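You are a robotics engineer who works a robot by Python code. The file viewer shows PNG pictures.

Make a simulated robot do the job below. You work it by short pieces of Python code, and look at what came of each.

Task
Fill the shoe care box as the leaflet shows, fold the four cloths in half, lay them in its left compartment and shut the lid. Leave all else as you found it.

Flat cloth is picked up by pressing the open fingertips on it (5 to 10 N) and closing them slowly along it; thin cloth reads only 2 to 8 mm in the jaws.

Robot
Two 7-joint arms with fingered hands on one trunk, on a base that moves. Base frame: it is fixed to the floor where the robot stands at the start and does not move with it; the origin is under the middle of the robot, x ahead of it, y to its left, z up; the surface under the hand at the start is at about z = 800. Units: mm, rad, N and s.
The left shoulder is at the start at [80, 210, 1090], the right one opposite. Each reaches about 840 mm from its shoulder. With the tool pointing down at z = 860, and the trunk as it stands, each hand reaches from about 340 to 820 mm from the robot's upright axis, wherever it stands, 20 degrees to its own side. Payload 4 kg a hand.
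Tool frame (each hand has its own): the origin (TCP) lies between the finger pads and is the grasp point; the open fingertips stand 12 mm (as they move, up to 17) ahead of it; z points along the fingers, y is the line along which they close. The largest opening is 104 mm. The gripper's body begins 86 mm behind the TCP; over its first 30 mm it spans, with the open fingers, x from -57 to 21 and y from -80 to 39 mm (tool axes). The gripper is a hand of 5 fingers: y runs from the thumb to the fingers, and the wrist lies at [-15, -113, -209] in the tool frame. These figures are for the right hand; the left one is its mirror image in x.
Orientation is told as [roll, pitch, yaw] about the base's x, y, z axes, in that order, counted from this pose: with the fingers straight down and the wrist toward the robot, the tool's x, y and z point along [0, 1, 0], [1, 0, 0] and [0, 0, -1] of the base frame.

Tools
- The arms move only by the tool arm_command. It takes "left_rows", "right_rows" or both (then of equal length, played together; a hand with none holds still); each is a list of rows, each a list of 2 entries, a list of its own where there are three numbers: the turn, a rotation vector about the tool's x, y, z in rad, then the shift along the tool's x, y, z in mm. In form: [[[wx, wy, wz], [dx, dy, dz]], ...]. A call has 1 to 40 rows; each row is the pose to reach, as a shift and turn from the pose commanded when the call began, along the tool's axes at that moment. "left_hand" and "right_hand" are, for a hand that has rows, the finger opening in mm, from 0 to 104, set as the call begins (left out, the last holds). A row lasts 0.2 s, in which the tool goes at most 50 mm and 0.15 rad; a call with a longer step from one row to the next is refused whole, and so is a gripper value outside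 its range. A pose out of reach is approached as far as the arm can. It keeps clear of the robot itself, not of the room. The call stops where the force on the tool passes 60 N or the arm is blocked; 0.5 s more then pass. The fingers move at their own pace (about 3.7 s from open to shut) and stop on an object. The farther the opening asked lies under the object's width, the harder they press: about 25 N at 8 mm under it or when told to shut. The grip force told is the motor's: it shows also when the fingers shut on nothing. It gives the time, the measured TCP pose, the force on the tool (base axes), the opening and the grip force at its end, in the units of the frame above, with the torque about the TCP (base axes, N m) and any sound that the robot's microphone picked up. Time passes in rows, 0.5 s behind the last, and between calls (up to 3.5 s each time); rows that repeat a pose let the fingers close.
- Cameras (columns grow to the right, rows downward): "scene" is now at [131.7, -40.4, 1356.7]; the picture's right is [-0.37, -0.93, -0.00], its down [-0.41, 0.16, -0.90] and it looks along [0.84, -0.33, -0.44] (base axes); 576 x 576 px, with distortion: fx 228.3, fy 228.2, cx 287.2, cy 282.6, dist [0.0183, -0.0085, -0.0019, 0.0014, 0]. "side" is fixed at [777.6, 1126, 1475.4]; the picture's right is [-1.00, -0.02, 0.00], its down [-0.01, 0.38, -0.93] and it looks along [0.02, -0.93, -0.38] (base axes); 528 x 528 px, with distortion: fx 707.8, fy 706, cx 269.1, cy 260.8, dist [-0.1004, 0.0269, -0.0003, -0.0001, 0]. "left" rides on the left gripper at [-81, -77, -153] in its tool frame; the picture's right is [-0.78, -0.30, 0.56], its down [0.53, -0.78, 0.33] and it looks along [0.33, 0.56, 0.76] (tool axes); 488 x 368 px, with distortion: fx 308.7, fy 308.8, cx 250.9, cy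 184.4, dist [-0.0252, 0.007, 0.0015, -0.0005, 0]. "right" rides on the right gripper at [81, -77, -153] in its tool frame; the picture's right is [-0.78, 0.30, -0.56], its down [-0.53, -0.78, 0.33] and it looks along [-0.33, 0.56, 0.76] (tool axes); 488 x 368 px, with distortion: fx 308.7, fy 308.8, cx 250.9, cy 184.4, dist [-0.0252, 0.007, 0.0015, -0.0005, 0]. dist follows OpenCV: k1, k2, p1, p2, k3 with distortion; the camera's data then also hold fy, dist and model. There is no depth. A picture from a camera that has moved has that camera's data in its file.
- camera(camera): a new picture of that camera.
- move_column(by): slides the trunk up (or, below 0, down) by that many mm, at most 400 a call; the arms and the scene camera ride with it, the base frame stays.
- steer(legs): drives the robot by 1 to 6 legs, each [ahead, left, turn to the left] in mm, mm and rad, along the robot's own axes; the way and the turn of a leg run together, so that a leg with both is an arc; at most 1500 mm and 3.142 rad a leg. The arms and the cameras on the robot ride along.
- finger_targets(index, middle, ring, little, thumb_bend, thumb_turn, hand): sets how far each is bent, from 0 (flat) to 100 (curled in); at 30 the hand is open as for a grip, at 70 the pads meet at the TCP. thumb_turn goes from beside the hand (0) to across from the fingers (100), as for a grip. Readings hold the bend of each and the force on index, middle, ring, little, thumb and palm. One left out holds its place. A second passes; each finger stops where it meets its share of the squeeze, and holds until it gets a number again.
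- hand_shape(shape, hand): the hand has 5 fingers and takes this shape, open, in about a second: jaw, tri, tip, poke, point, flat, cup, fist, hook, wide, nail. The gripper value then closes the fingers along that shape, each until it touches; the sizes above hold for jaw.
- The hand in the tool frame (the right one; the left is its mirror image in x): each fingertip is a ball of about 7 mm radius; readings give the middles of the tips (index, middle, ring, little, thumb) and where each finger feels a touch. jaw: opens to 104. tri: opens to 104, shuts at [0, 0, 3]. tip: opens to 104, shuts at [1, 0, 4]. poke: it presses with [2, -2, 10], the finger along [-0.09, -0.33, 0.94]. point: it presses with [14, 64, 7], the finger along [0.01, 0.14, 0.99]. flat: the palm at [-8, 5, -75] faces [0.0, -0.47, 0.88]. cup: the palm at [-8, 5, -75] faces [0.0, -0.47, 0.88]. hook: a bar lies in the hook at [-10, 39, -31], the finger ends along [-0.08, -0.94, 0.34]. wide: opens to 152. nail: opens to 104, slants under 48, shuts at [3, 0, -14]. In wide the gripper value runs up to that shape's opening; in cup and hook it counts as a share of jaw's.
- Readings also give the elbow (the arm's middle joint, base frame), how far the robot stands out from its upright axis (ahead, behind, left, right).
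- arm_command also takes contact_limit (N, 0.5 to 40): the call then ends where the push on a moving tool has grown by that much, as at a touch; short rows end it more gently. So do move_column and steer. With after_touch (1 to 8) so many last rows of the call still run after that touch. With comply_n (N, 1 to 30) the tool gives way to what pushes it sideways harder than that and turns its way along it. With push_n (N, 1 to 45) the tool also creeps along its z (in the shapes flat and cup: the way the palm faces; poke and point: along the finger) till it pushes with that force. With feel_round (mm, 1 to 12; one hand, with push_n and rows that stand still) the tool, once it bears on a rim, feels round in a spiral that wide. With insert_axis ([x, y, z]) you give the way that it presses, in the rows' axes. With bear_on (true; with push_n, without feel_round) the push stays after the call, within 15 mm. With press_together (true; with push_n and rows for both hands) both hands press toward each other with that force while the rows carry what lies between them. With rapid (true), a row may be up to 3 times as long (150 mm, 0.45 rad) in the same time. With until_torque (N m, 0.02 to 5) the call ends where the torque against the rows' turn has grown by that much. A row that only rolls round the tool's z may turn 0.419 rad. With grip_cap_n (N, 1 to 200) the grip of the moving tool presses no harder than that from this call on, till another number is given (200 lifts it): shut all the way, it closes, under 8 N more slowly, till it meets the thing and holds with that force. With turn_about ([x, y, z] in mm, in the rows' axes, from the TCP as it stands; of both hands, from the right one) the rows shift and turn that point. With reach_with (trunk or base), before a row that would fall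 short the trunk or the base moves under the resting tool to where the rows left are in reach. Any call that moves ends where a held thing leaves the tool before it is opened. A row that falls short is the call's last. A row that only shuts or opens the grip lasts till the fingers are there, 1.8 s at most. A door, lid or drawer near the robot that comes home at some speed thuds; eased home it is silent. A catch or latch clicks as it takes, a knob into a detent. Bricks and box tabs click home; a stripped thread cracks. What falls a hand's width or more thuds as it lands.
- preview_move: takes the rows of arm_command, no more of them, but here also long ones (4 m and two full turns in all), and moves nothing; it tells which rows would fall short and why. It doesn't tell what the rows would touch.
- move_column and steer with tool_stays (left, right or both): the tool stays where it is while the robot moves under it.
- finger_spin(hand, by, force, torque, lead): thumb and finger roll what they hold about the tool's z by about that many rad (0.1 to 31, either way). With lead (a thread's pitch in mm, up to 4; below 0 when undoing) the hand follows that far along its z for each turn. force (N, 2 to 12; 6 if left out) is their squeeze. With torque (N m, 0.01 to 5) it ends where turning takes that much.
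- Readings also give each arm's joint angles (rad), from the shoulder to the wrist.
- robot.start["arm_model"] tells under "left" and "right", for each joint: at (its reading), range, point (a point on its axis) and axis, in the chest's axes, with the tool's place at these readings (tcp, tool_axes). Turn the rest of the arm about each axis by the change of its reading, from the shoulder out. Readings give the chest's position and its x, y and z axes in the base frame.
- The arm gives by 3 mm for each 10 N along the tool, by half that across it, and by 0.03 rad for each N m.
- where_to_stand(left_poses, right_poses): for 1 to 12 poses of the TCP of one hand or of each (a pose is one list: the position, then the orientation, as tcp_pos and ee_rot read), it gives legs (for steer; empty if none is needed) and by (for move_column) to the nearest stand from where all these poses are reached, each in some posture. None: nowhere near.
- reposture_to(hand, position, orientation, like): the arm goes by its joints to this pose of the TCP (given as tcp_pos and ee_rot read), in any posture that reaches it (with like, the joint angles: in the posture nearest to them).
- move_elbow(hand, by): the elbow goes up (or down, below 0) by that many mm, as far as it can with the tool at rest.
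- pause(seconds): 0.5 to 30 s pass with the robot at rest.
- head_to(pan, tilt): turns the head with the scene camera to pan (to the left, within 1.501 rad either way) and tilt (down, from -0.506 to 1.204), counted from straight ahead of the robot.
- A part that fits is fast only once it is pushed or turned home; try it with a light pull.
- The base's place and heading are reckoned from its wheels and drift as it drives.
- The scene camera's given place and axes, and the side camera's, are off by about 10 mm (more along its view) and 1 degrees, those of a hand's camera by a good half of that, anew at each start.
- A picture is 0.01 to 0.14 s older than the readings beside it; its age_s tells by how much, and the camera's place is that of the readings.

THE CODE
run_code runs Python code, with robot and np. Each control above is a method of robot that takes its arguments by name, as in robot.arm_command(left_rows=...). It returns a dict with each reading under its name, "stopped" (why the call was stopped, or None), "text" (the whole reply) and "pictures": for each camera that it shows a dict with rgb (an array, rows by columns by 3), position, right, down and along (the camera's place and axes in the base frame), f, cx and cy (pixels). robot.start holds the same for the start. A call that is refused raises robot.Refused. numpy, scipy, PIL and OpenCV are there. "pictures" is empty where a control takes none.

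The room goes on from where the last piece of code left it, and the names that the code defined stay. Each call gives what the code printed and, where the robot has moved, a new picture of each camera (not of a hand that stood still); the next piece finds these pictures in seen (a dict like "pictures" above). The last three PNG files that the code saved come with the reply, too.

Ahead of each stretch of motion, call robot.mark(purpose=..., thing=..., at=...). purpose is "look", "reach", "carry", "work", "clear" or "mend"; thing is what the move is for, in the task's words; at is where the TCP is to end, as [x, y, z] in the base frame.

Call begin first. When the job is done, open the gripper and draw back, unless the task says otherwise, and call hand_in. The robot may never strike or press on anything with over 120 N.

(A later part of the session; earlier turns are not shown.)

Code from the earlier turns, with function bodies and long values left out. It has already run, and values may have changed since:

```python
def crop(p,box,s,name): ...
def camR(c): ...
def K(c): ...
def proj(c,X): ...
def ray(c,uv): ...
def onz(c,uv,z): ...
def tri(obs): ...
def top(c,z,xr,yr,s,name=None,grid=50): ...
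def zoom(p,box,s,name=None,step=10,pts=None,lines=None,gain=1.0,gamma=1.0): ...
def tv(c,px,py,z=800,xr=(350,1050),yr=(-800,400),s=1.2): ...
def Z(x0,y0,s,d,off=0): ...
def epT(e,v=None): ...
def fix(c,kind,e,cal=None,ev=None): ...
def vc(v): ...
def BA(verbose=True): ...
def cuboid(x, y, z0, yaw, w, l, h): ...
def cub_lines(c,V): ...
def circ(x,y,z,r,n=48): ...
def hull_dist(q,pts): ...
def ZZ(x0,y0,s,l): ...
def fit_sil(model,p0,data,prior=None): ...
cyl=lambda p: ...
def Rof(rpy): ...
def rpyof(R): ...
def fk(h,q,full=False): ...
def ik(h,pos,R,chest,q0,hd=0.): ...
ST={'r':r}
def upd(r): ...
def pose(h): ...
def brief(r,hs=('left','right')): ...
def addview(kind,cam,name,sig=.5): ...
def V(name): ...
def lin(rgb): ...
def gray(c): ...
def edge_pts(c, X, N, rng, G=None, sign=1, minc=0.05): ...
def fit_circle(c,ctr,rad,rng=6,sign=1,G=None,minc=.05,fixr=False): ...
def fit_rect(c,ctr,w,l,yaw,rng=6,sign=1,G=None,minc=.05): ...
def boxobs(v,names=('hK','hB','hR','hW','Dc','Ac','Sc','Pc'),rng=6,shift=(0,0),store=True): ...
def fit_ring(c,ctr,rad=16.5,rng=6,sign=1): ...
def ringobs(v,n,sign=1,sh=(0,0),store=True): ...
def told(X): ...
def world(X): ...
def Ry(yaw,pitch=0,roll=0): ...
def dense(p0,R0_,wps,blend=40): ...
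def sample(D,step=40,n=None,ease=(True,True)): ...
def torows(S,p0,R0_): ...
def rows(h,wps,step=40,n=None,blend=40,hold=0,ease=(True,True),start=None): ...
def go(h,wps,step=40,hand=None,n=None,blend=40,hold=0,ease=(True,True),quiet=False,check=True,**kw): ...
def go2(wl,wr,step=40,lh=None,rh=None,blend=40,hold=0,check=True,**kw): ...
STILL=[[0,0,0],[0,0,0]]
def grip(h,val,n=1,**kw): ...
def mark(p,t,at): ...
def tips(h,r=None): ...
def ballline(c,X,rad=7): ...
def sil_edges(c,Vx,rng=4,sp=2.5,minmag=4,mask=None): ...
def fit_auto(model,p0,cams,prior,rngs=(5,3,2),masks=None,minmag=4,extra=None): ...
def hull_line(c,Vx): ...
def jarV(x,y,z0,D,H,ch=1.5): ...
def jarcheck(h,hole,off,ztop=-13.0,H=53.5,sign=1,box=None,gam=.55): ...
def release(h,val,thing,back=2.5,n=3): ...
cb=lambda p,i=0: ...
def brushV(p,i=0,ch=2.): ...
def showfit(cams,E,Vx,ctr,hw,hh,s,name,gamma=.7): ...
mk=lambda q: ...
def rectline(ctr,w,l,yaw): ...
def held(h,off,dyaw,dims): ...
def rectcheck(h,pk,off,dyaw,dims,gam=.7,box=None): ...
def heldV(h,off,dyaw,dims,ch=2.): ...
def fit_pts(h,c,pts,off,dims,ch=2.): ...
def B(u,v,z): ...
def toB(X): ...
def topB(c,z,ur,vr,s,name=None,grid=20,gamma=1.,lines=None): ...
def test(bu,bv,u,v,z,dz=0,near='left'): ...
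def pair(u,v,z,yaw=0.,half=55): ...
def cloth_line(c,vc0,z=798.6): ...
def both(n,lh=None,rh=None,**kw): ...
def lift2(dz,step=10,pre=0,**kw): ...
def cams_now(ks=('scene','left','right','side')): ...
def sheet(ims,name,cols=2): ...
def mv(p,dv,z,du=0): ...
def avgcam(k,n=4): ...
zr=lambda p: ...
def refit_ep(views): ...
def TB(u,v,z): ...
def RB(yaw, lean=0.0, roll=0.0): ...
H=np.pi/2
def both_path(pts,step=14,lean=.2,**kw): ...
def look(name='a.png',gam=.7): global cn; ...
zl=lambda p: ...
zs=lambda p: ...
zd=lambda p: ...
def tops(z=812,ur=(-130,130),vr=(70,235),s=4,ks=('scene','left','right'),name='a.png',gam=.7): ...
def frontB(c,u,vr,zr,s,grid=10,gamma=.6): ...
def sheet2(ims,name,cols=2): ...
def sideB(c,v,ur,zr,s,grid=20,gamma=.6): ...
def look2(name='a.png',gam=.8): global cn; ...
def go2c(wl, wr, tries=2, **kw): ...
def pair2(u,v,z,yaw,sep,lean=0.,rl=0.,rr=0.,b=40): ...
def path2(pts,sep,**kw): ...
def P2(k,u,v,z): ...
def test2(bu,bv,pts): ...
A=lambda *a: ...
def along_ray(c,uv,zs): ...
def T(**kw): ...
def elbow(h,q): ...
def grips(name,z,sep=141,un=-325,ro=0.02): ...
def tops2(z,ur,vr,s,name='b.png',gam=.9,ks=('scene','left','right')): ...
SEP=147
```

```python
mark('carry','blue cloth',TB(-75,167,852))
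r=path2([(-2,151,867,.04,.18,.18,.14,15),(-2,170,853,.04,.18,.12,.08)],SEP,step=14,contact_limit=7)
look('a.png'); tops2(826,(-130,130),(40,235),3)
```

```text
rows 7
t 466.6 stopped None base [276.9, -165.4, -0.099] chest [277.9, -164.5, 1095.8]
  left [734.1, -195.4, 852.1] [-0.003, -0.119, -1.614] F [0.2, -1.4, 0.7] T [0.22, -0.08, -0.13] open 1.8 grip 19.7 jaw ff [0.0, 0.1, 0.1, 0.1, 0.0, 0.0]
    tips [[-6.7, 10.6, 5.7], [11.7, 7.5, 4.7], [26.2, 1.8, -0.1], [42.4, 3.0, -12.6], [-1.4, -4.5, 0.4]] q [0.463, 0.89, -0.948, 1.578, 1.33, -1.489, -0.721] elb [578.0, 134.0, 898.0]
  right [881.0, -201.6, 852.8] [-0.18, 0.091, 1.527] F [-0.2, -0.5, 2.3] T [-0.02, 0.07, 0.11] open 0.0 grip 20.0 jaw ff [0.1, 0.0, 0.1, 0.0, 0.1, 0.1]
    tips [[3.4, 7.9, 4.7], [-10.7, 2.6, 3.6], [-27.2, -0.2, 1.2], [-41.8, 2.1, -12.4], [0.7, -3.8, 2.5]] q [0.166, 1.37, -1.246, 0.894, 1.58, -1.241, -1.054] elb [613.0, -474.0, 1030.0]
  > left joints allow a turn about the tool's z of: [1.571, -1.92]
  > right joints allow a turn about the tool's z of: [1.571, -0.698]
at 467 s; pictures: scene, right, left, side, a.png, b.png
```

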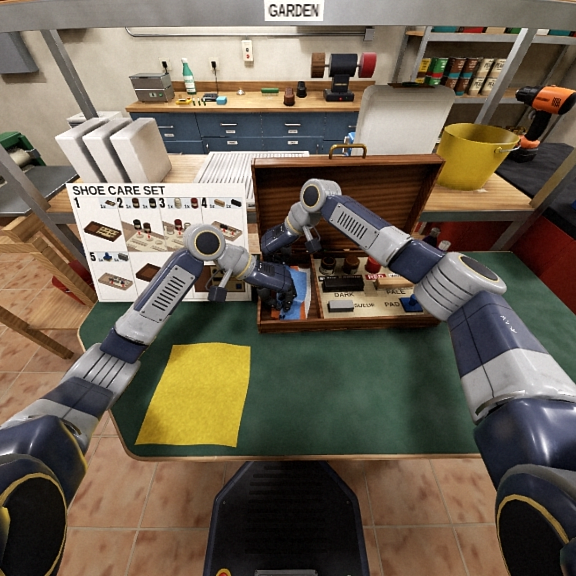

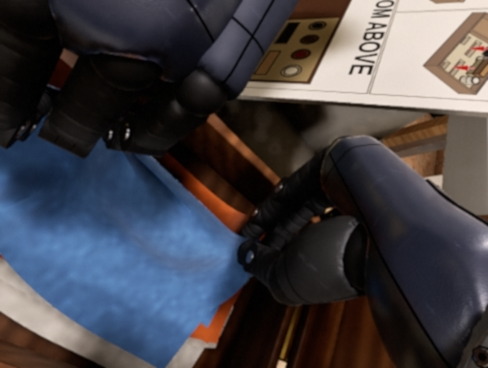

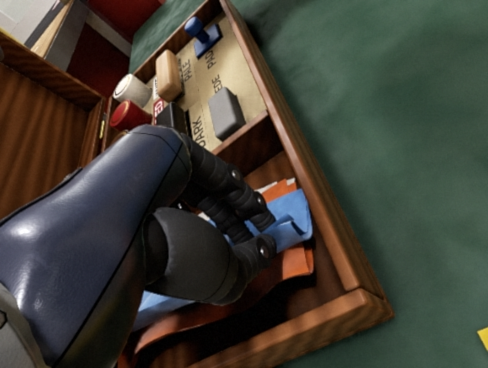

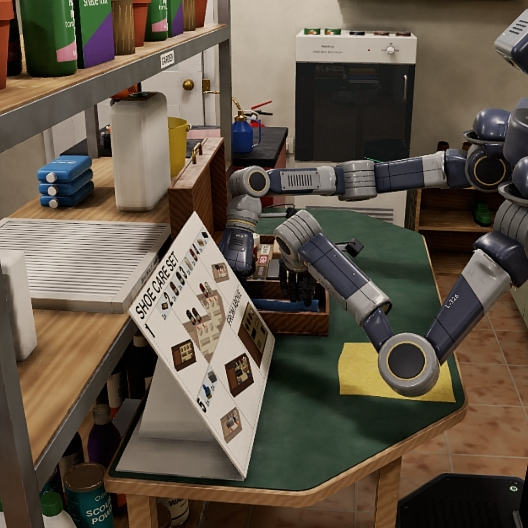

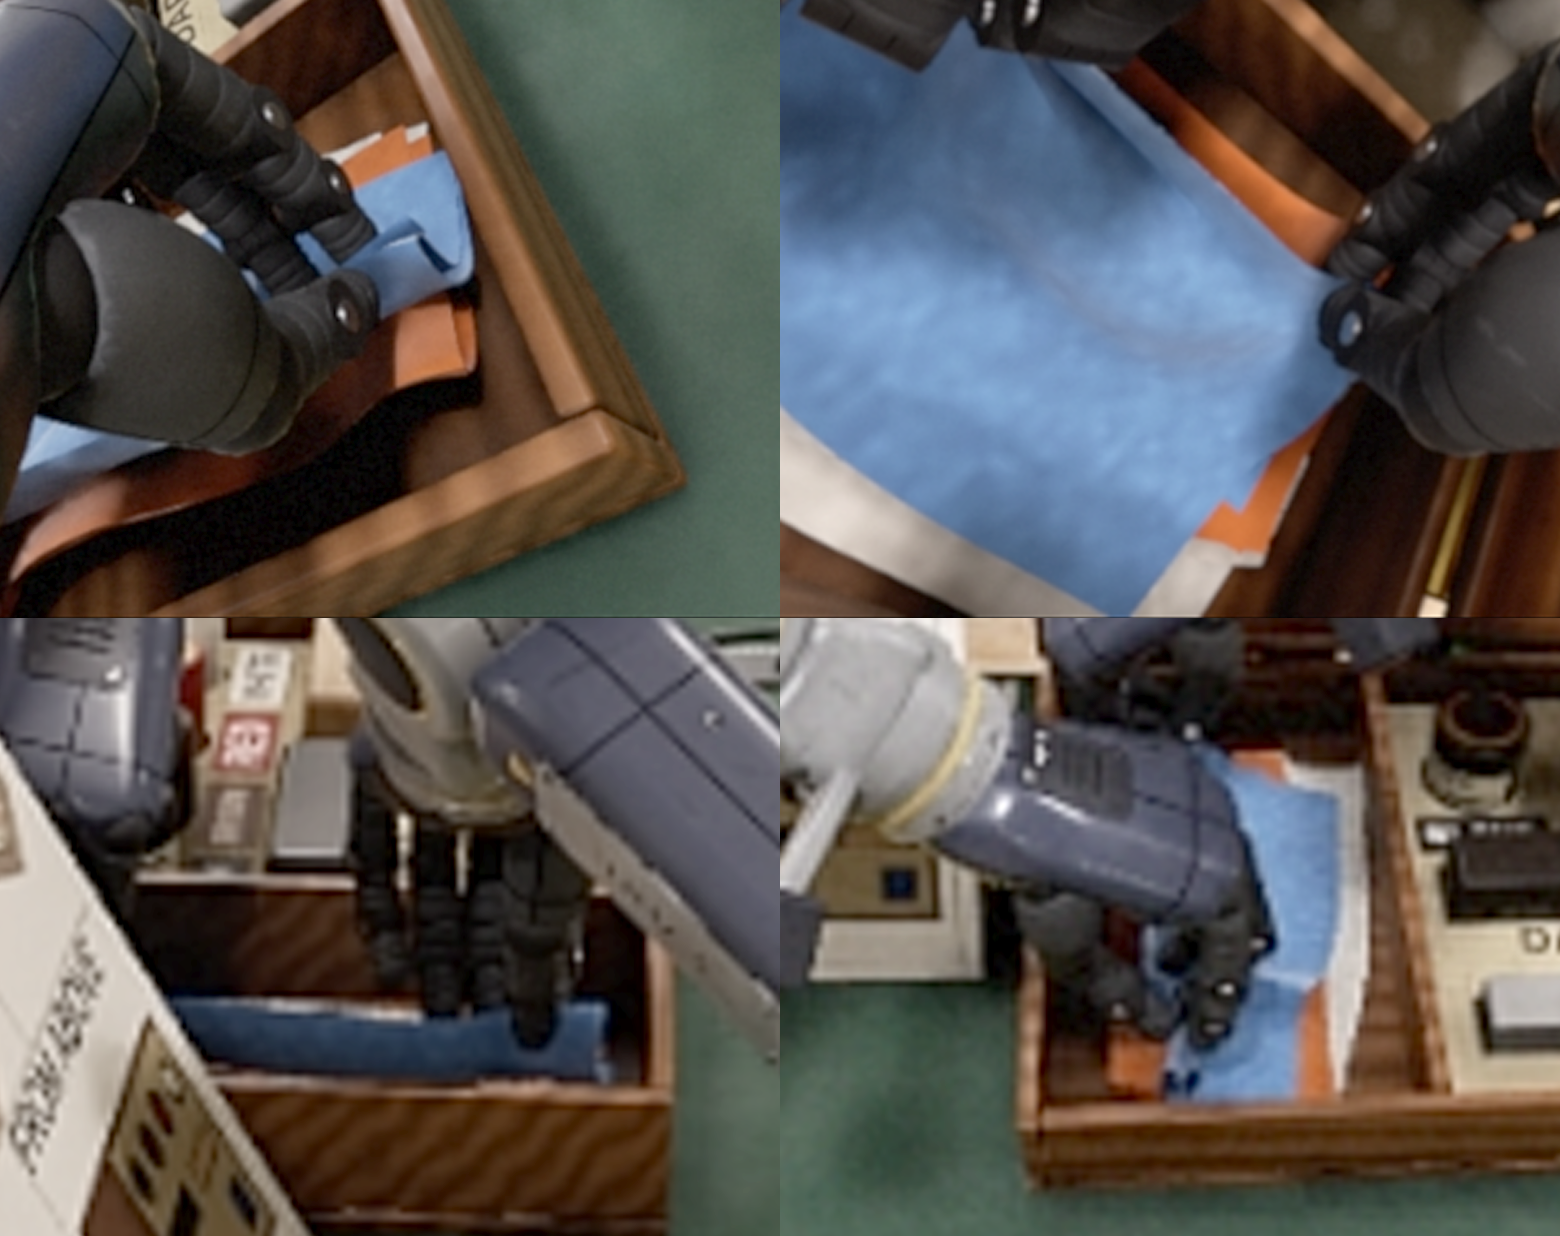

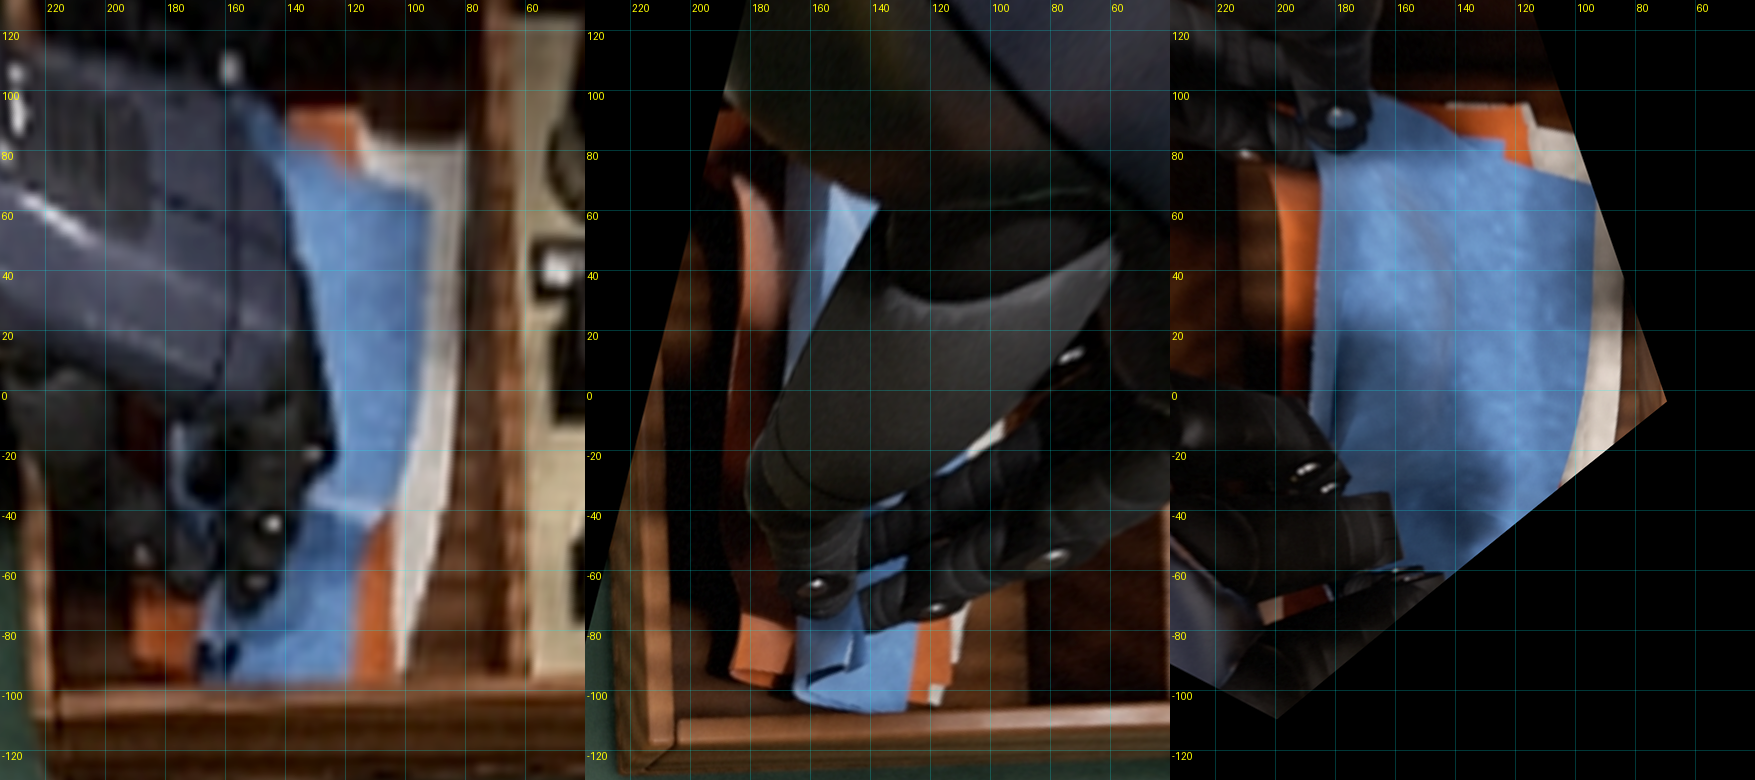

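```python
mark('clear','blue cloth',TB(-100,165,905))
r=both(3,lh=14,rh=14)
wl=[(TB(-77,181,855),RB(-H+.04,0,.08),5),(TB(-78,190,868),RB(-H+.04,0,.04),8),(TB(-92,176,895),RB(-H+.04,0,.08))]
wr=[(TB(72,182,855),RB(H+.04,.18,-.02),5),(TB(71,186,868),RB(H+.04,.18,-.14),8),(TB(58,165,890),RB(H+.04,.18,-.14))]
r=go2(wl,wr,step=12,contact_limit=8)
look('a.png'); tops2(828,(-130,130),(40,235),3)
```

```text
t 467.9 stopped None base [276.9, -165.4, -0.099] chest [277.9, -164.5, 1095.8]
  left [734.0, -195.4, 852.1] [-0.005, -0.119, -1.614] F [-0.3, -1.3, 0.7] T [0.21, -0.07, -0.11] open 15.6 grip 0.1 jaw ff [0.0, 0.0, 0.1, 0.1, 0.1, 0.0]
    tips [[-5.2, 13.9, 4.5], [11.0, 14.0, 4.8], [26.6, 14.8, 0.5], [43.2, 16.5, -12.2], [0.5, -14.6, 3.1]] q [0.463, 0.89, -0.948, 1.58, 1.33, -1.489, -0.721] elb [578.0, 134.0, 898.0]
  right [881.2, -201.8, 852.8] [-0.18, 0.091, 1.527] F [0.4, -0.4, 2.2] T [-0.04, 0.07, 0.11] open 15.0 grip 0.0 jaw ff [0.0, 0.1, 0.0, 0.0, 0.0, 0.0]
    tips [[5.9, 13.3, 4.3], [-11.7, 14.8, 4.4], [-27.9, 14.9, 0.0], [-43.0, 16.1, -11.9], [-0.5, -14.9, 3.2]] q [0.166, 1.37, -1.246, 0.894, 1.58, -1.241, -1.054] elb [613.0, -474.0, 1030.0]
  > left joints allow a turn about the tool's z of: [1.571, -1.92]
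  > right joints allow a turn about the tool's z of: [1.571, -0.698]
rows 11
t 471.5 stopped None base [276.9, -165.4, -0.097] chest [277.7, -164.8, 1097.1]
  left [718.7, -184.9, 895.5] [-0.002, -0.072, -1.618] F [-0.2, -0.6, -1.5] T [-0.1, 0.01, -0.16] open 15.6 grip 0.1 jaw ff [0.0, 0.0, 0.0, 0.0, 0.0, 0.1]
    tips [[-5.2, 13.9, 4.5], [11.0, 14.0, 4.8], [26.6, 14.8, 0.5], [43.2, 16.5, -12.2], [0.5, -14.6, 3.1]] q [0.463, 0.984, -0.916, 1.66, 1.375, -1.581, -0.595] elb [594.0, 140.0, 921.0]
  right [867.9, -208.9, 890.1] [-0.183, -0.138, 1.527] F [-0.1, -1.0, 2.0] T [-0.03, 0.06, 0.04] open 15.0 grip 0.1 jaw ff [0.0, 0.0, 0.0, 0.1, 0.0, 0.1]
    tips [[5.9, 13.3, 4.3], [-11.7, 13.9, 3.7], [-27.9, 14.9, 0.0], [-43.0, 16.1, -11.9], [-0.5, -14.9, 3.2]] q [0.311, 1.306, -1.14, 1.037, 1.693, -1.218, -1.094] elb [592.0, -510.0, 1010.0]
  > left joints allow a turn about the tool's z of: [2.443, -3.316]
  > right joints allow a turn about the tool's z of: [2.269, -0.873]
at 472 s; pictures: scene, right, left, side, a.png, b.png
```

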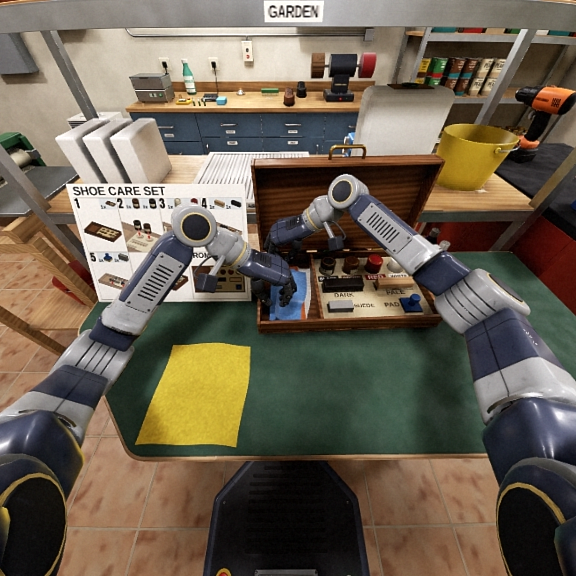

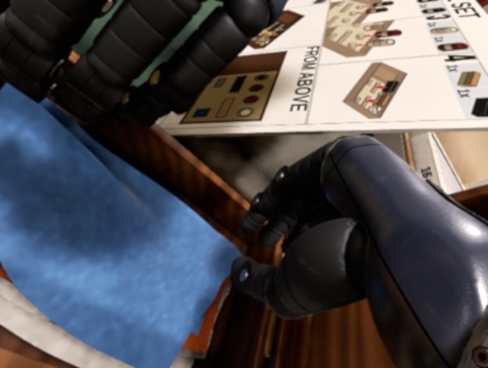

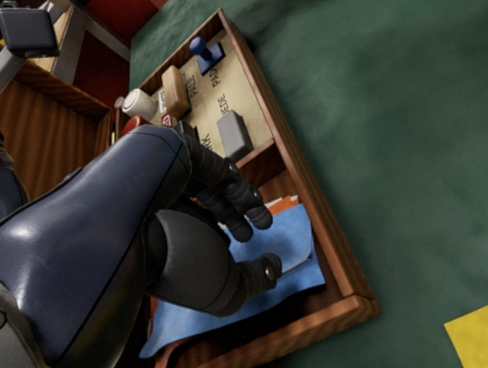

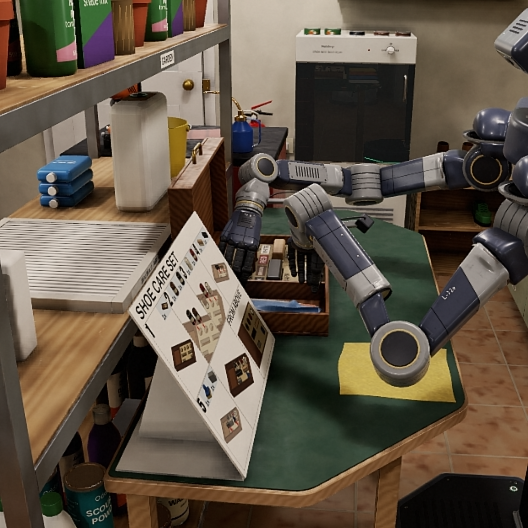

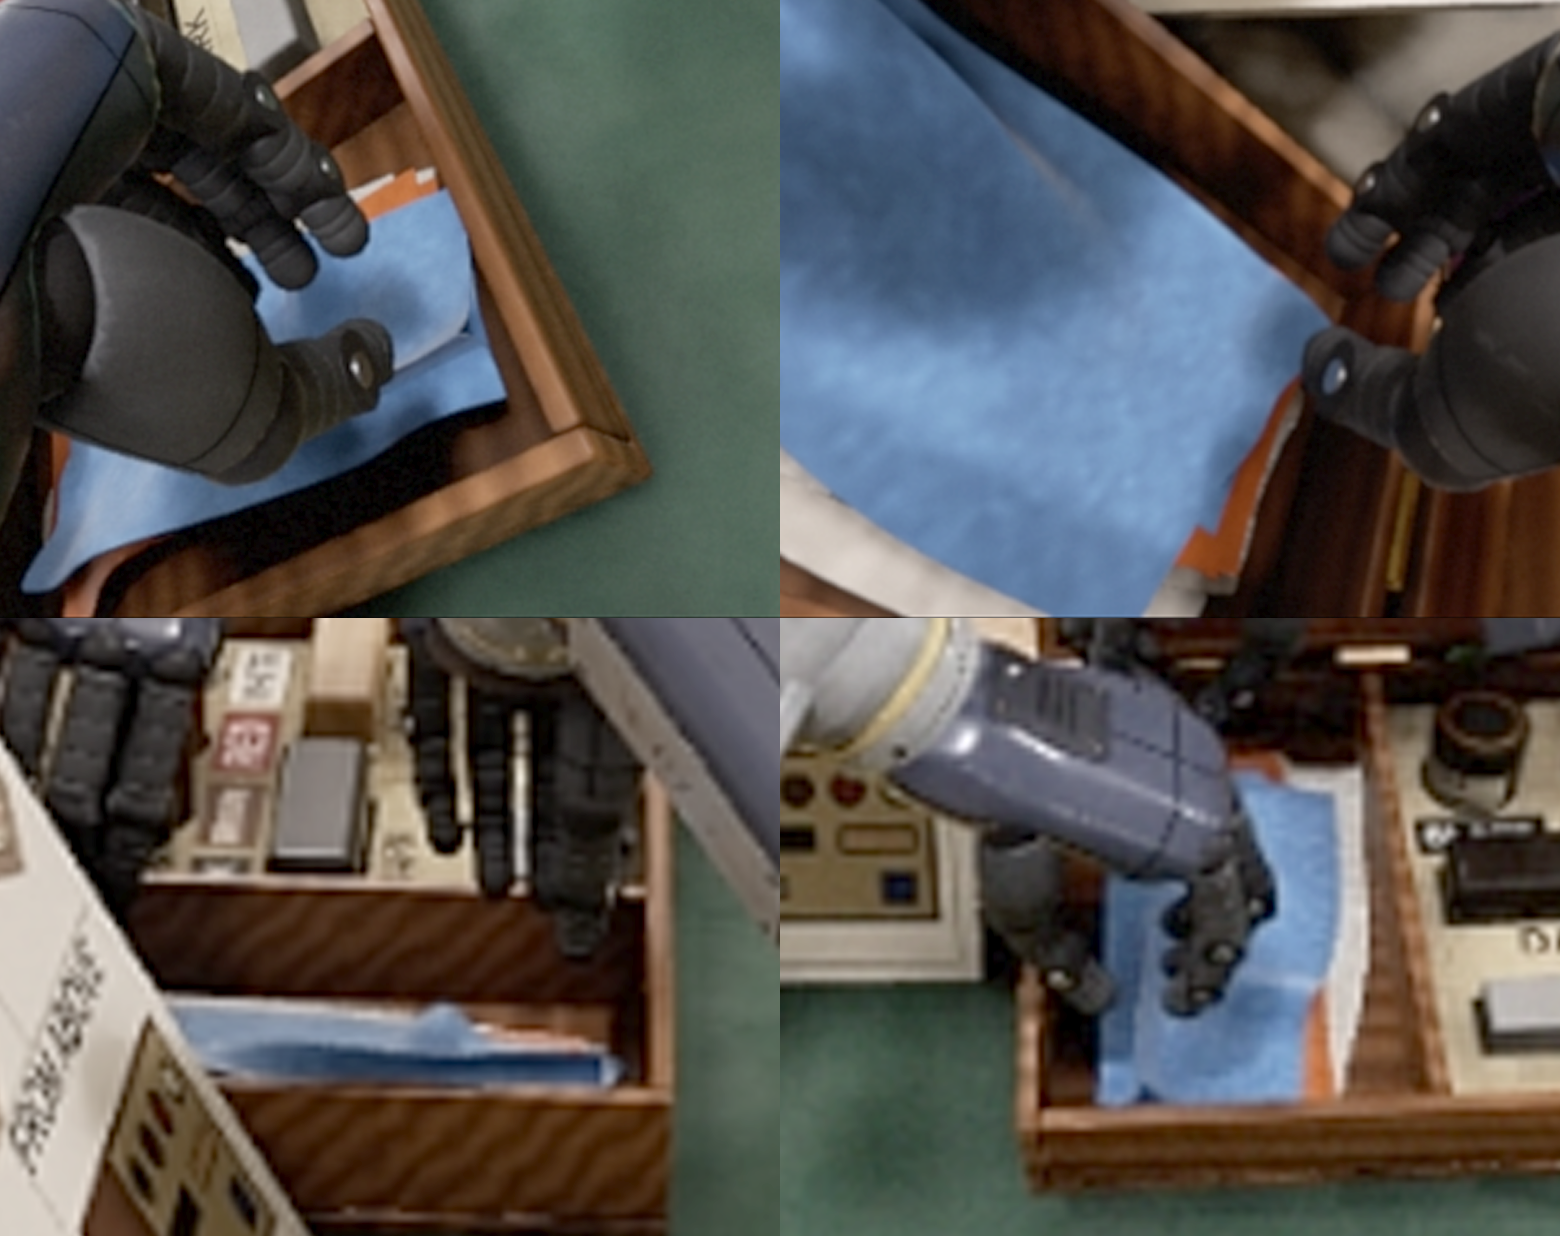

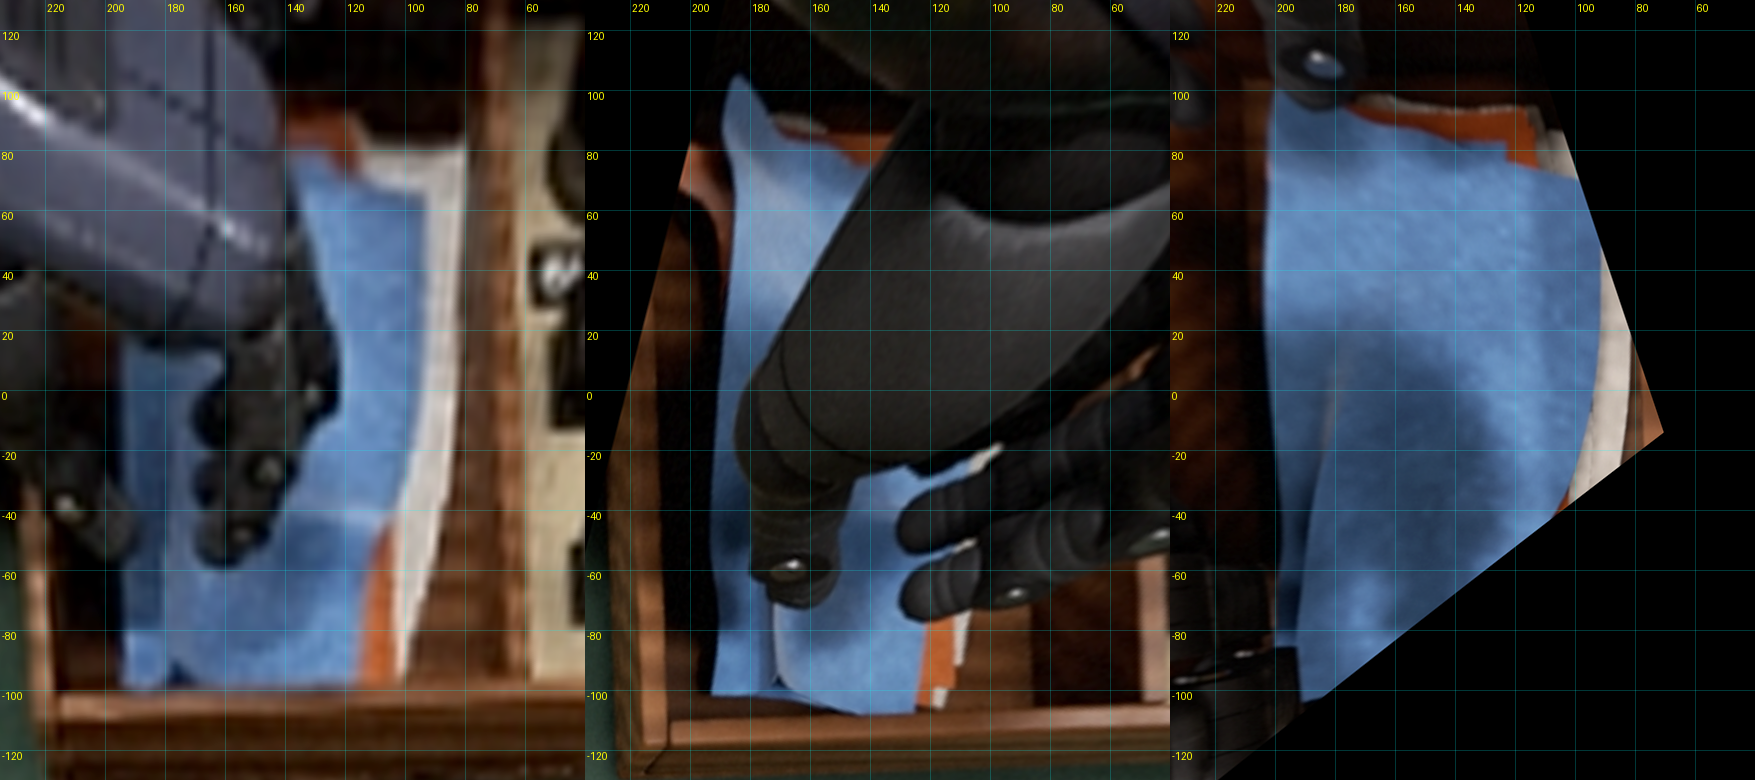

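```python
P=TB(38,122,843)
mark('reach','blue cloth',P)
Rr=RB(H+.04,.06,0.0)
r=go('right',[(TB(40,124,868),Rr,15),(P,Rr)],step=16,contact_limit=7)
mark('work','blue cloth',TB(48,147,838))
r=upd(robot.arm_command(right_rows=[STILL]*4,push_n=4)); brief(r,('right',))
look('a.png'); tops2(828,(-130,130),(40,235),3)
```

```text
rows 8
t 474.9 stopped None base [276.9, -165.4, -0.099] chest [277.8, -164.7, 1095.5]
  right [843.7, -249.5, 843.3] [-0.063, 0.009, 1.531] F [-0.5, 0.1, 4.2] T [-0.4, 0.01, 0.11] open 15.0 grip 0.0 jaw ff [0.1, 0.0, 0.1, 0.1, 0.0, 0.0]
    tips [[5.9, 13.3, 4.3], [-11.7, 13.9, 3.7], [-27.9, 14.9, 0.0], [-43.0, 16.1, -11.9], [-0.5, -14.9, 3.2]] q [0.346, 1.295, -1.223, 1.016, 1.67, -1.328, -1.08] elb [587.0, -519.0, 1007.0]
  > right joints allow a turn about the tool's z of: [1.745, -0.873]
t 475.9 stopped None base [276.9, -165.4, -0.099] chest [277.8, -164.7, 1095.5]
  right [843.8, -249.5, 843.5] [-0.063, 0.007, 1.531] F [-0.6, -0.1, 4.1] T [-0.36, 0.01, 0.12] open 15.0 grip 0.1 jaw ff [0.0, 0.1, 0.0, 0.1, 0.1, 0.0]
    tips [[5.9, 13.3, 4.3], [-11.7, 13.9, 3.7], [-27.9, 14.9, 0.0], [-43.0, 16.1, -11.9], [-0.5, -14.9, 3.2]] q [0.346, 1.295, -1.223, 1.016, 1.672, -1.328, -1.08] elb [587.0, -519.0, 1007.0]
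  > right joints allow a turn about the tool's z of: [1.745, -0.873]
at 476 s; pictures: scene, right, side, a.png, b.png
```

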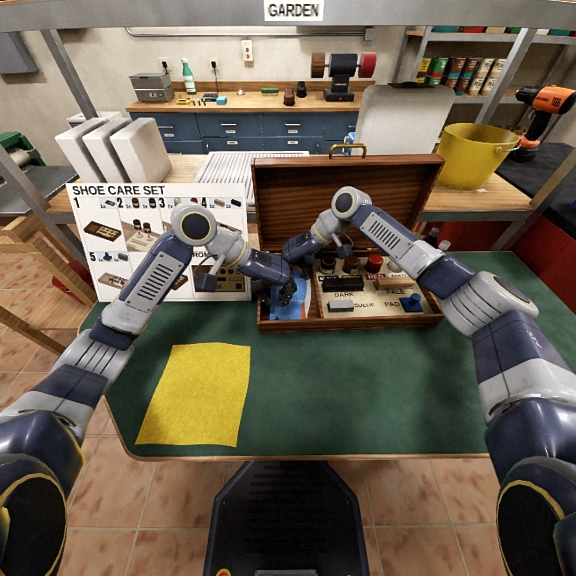

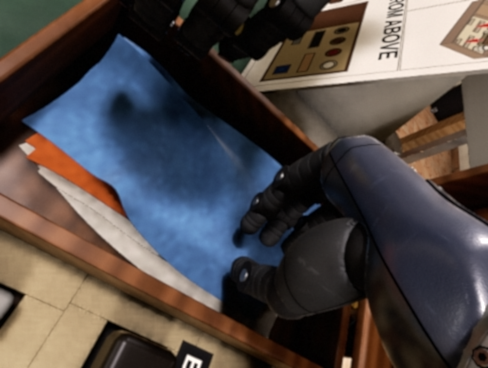

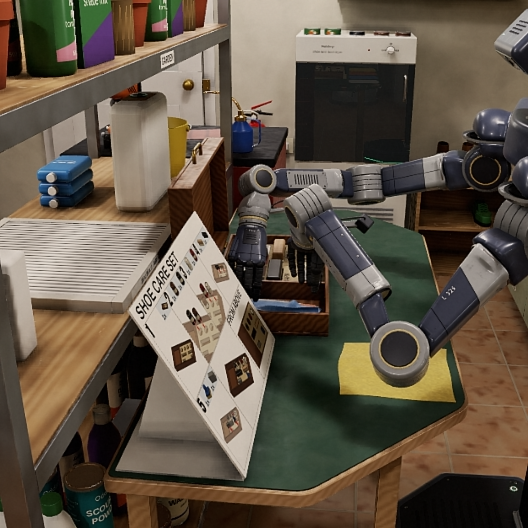

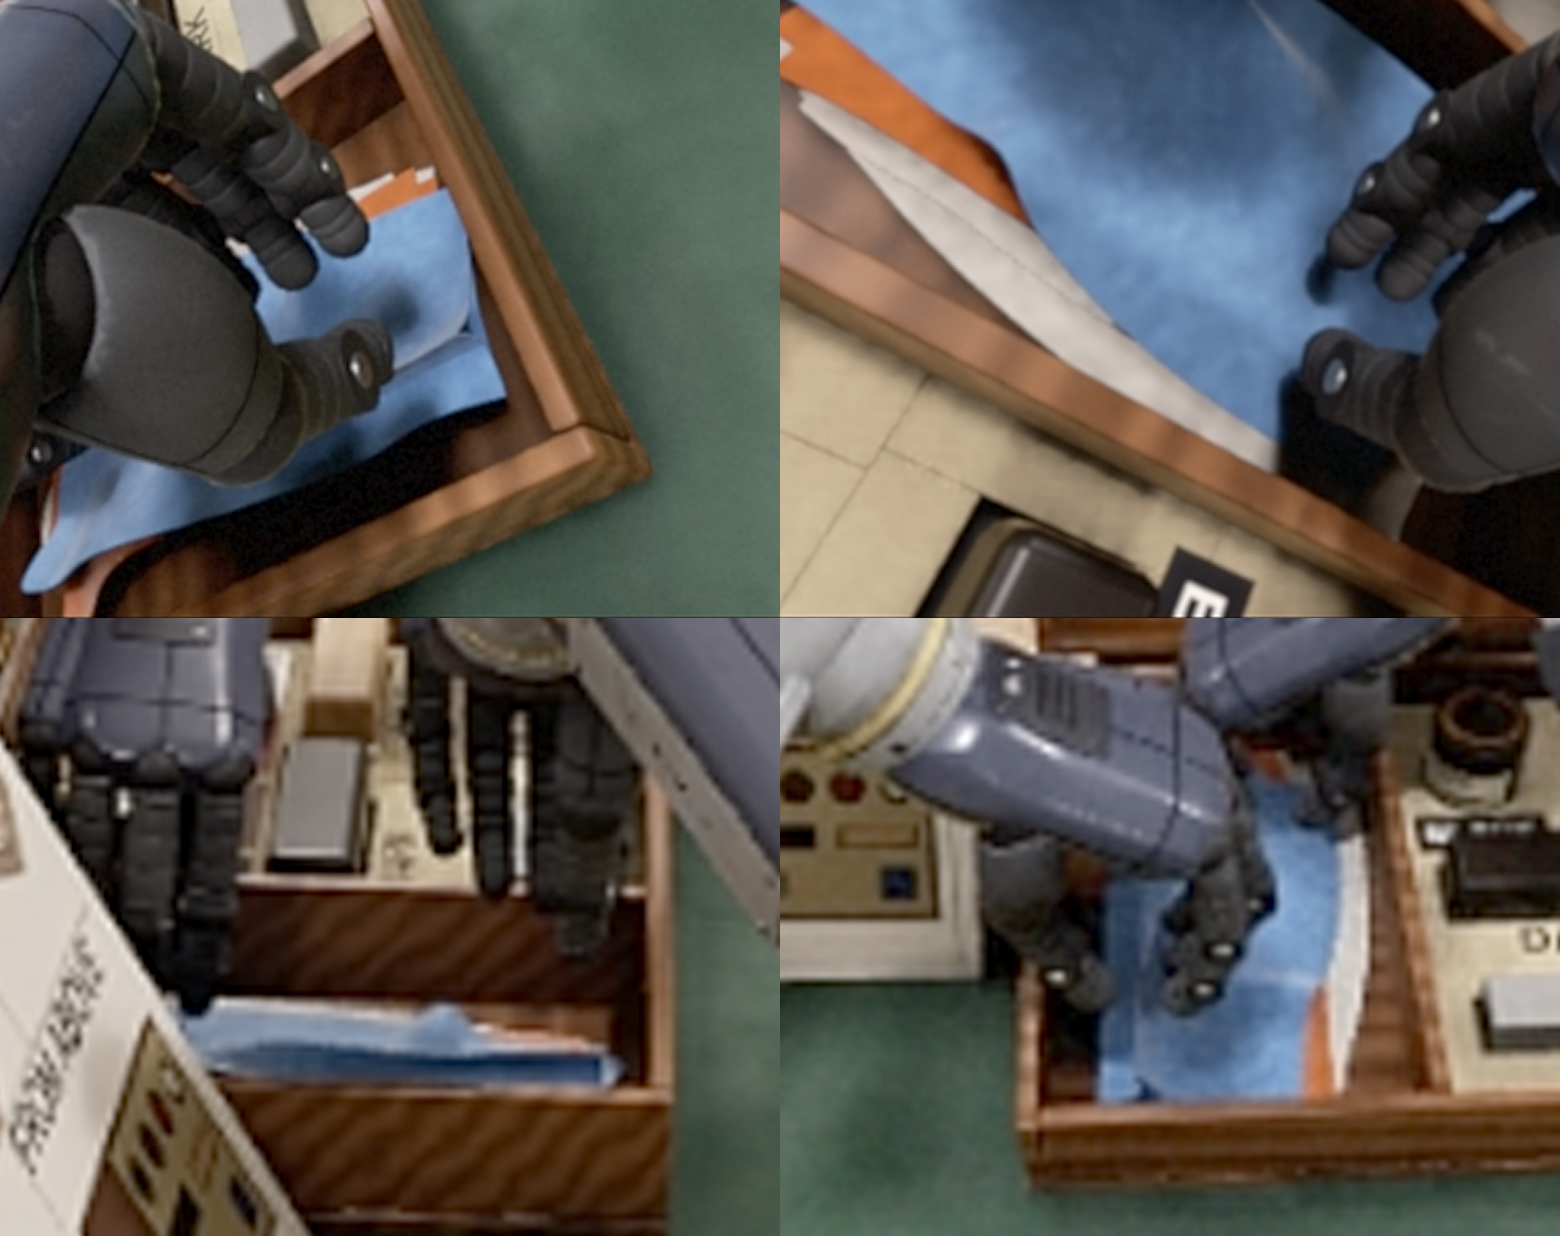

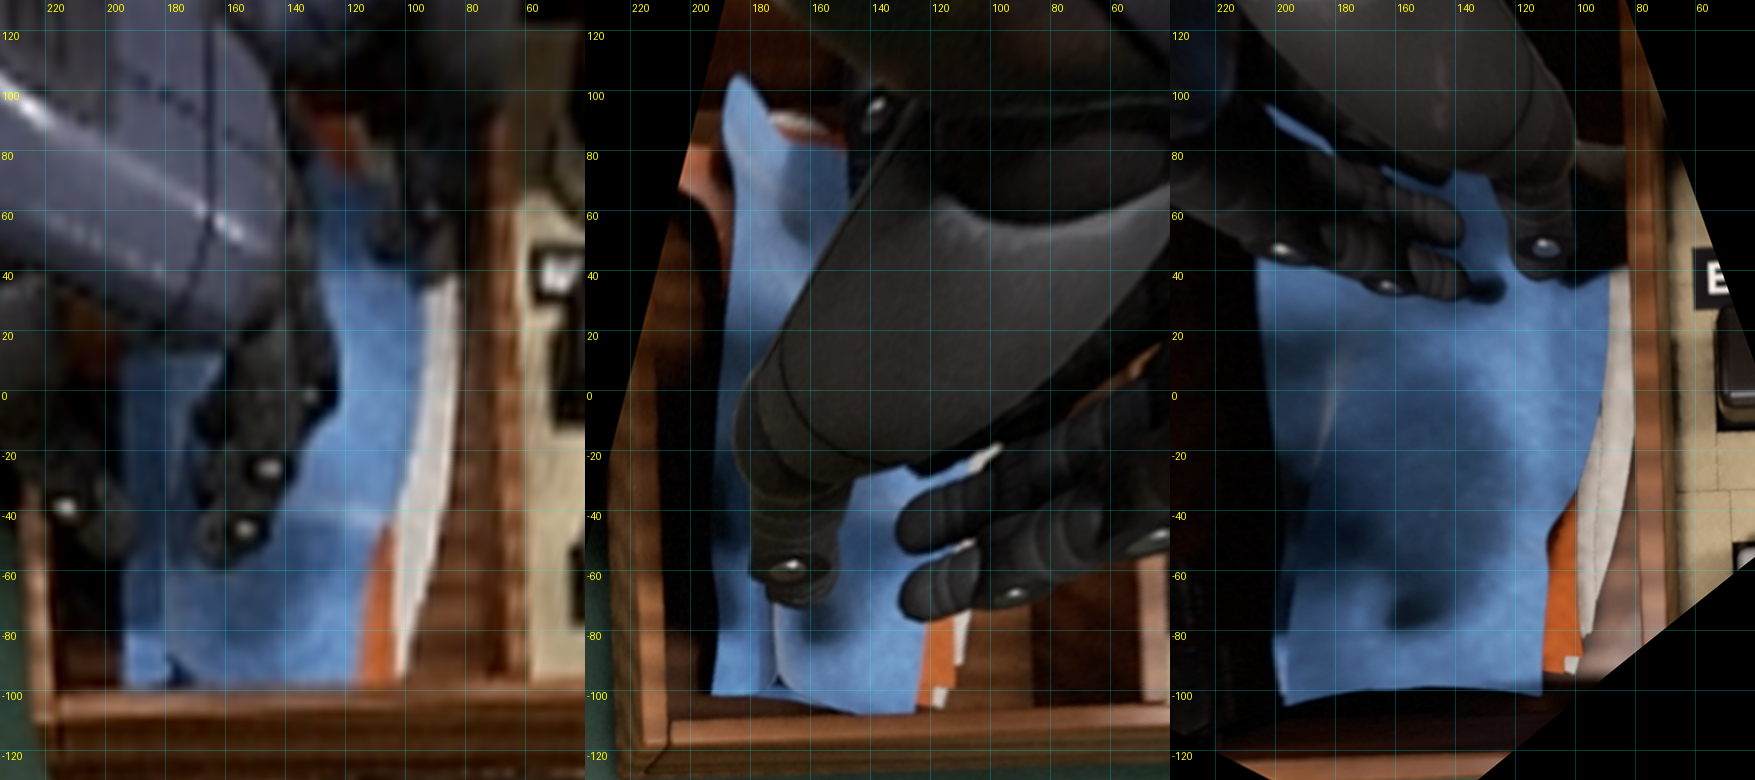

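```python
r=upd(robot.arm_command(right_rows=[STILL]*9,push_n=6.5)); brief(r,('right',))
look('a.png')
```

```text
t 478.1 stopped None base [276.9, -165.4, -0.099] chest [277.8, -164.7, 1095.5]
  right [844.2, -249.5, 838.1] [-0.063, 0.007, 1.531] F [0.4, -0.6, 4.5] T [-0.32, 0.1, 0.13] open 15.0 grip 0.0 jaw ff [0.0, 0.0, 0.1, 0.0, 0.1, 0.0]
    tips [[5.9, 13.3, 4.3], [-11.7, 13.9, 3.7], [-27.9, 14.9, 0.0], [-43.0, 16.1, -11.9], [-0.5, -14.9, 3.2]] q [0.344, 1.285, -1.223, 1.011, 1.667, -1.321, -1.089] elb [586.0, -518.0, 1005.0]
  > right joints allow a turn about the tool's z of: [1.571, -0.873]
at 478 s; pictures: scene, right, side, a.png
```

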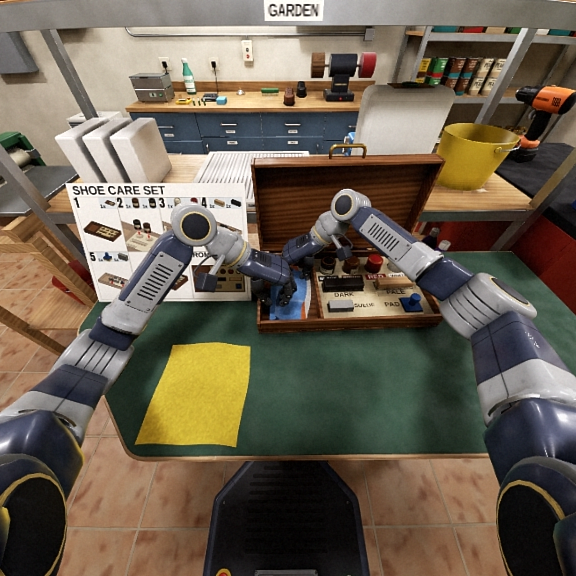

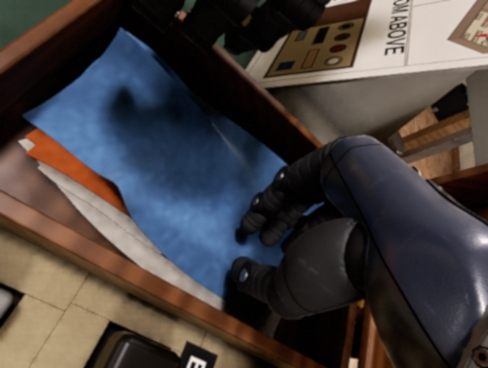

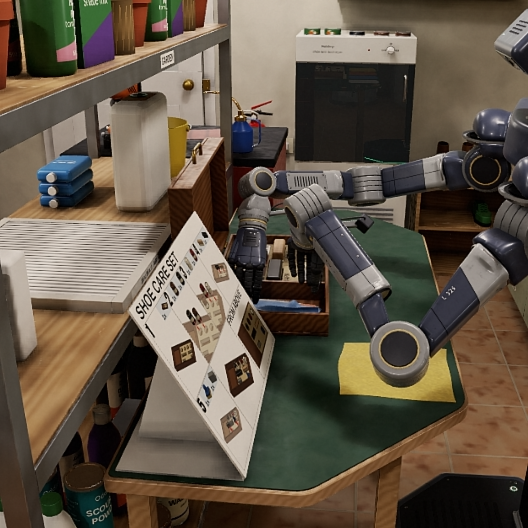

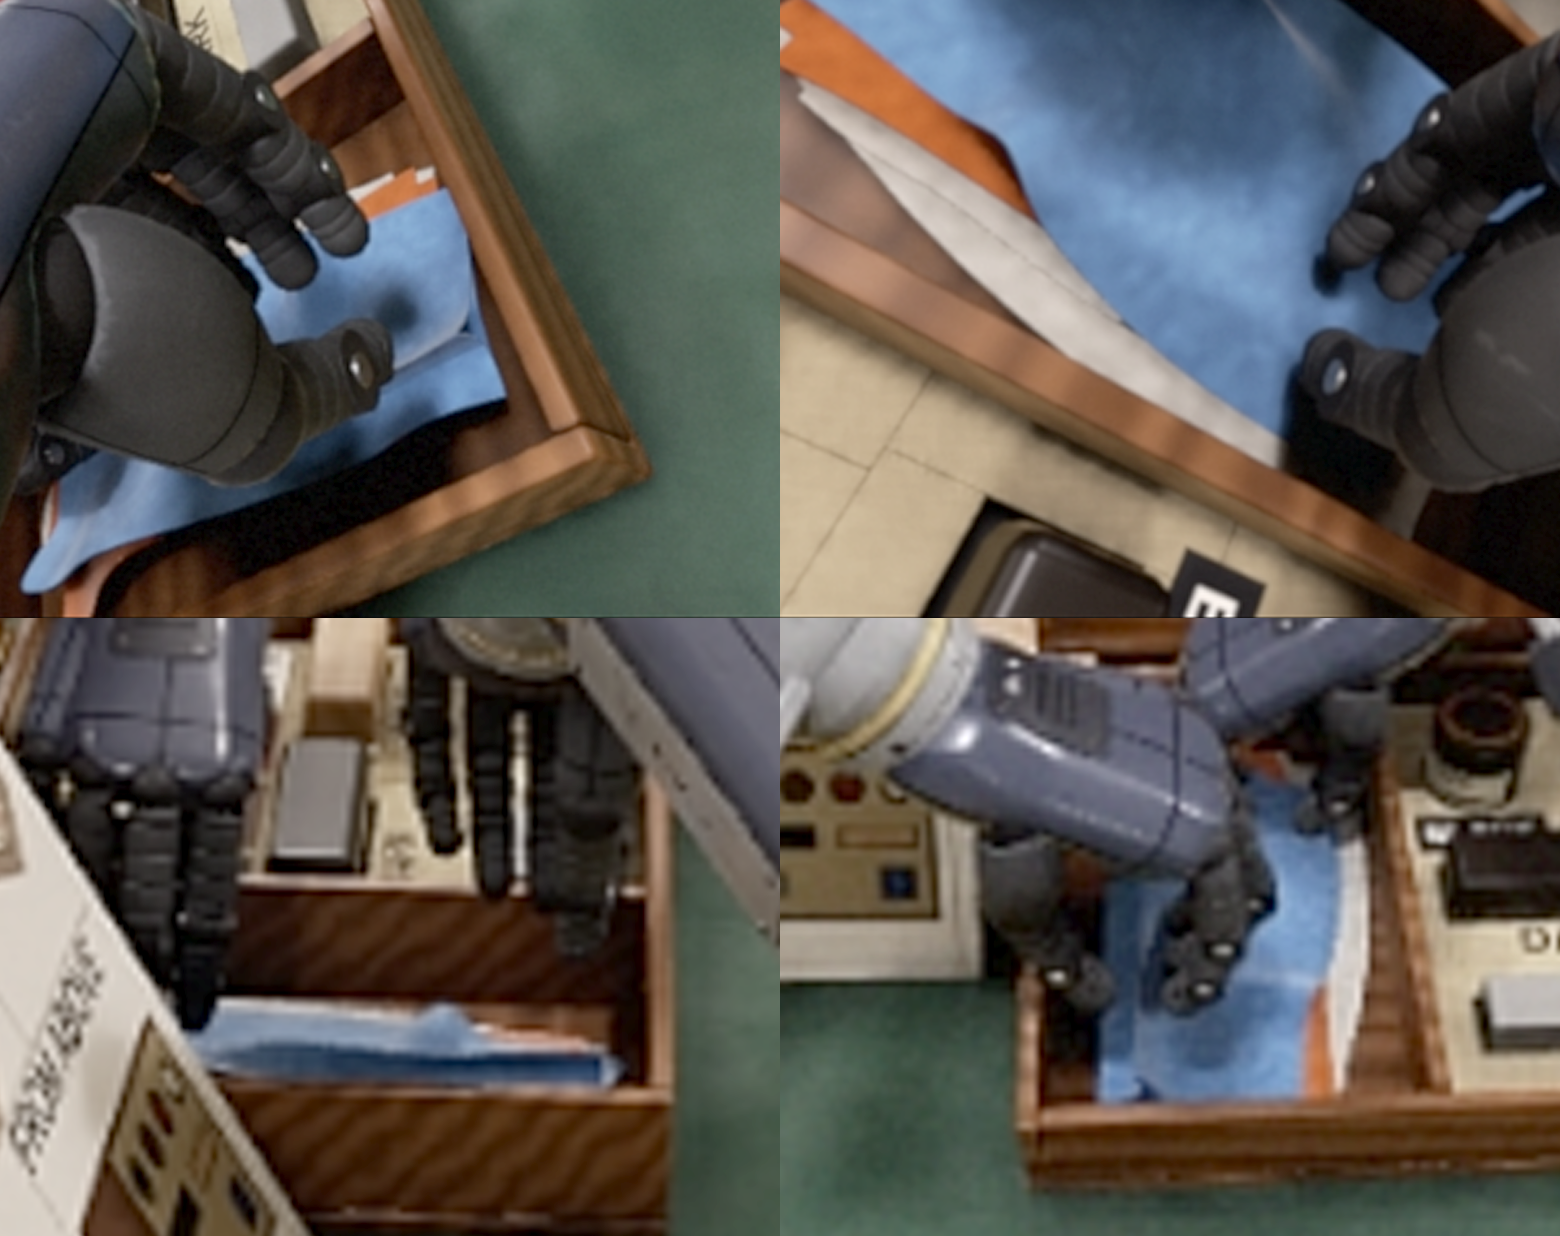

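```python
r=upd(robot.arm_command(right_rows=[STILL]*9,push_n=8)); brief(r,('right',))
look('a.png')
```

```text
t 480.2 stopped None base [276.9, -165.4, -0.099] chest [277.8, -164.7, 1095.5]
  right [843.9, -248.9, 829.2] [-0.063, 0.007, 1.531] F [-0.9, 0.2, 4.7] T [-0.46, -0.14, 0.07] open 15.0 grip 0.1 jaw ff [0.0, 0.1, 0.1, 0.0, 0.0, 0.0]
    tips [[5.9, 13.3, 4.3], [-11.7, 13.9, 3.7], [-27.9, 14.9, 0.0], [-43.0, 16.1, -11.9], [-0.5, -14.9, 3.2]] q [0.342, 1.269, -1.227, 1.005, 1.656, -1.311, -1.1] elb [585.0, -517.0, 1000.0]
  > right joints allow a turn about the tool's z of: [1.571, -0.873]
at 480 s; pictures: scene, right, side, a.png
```

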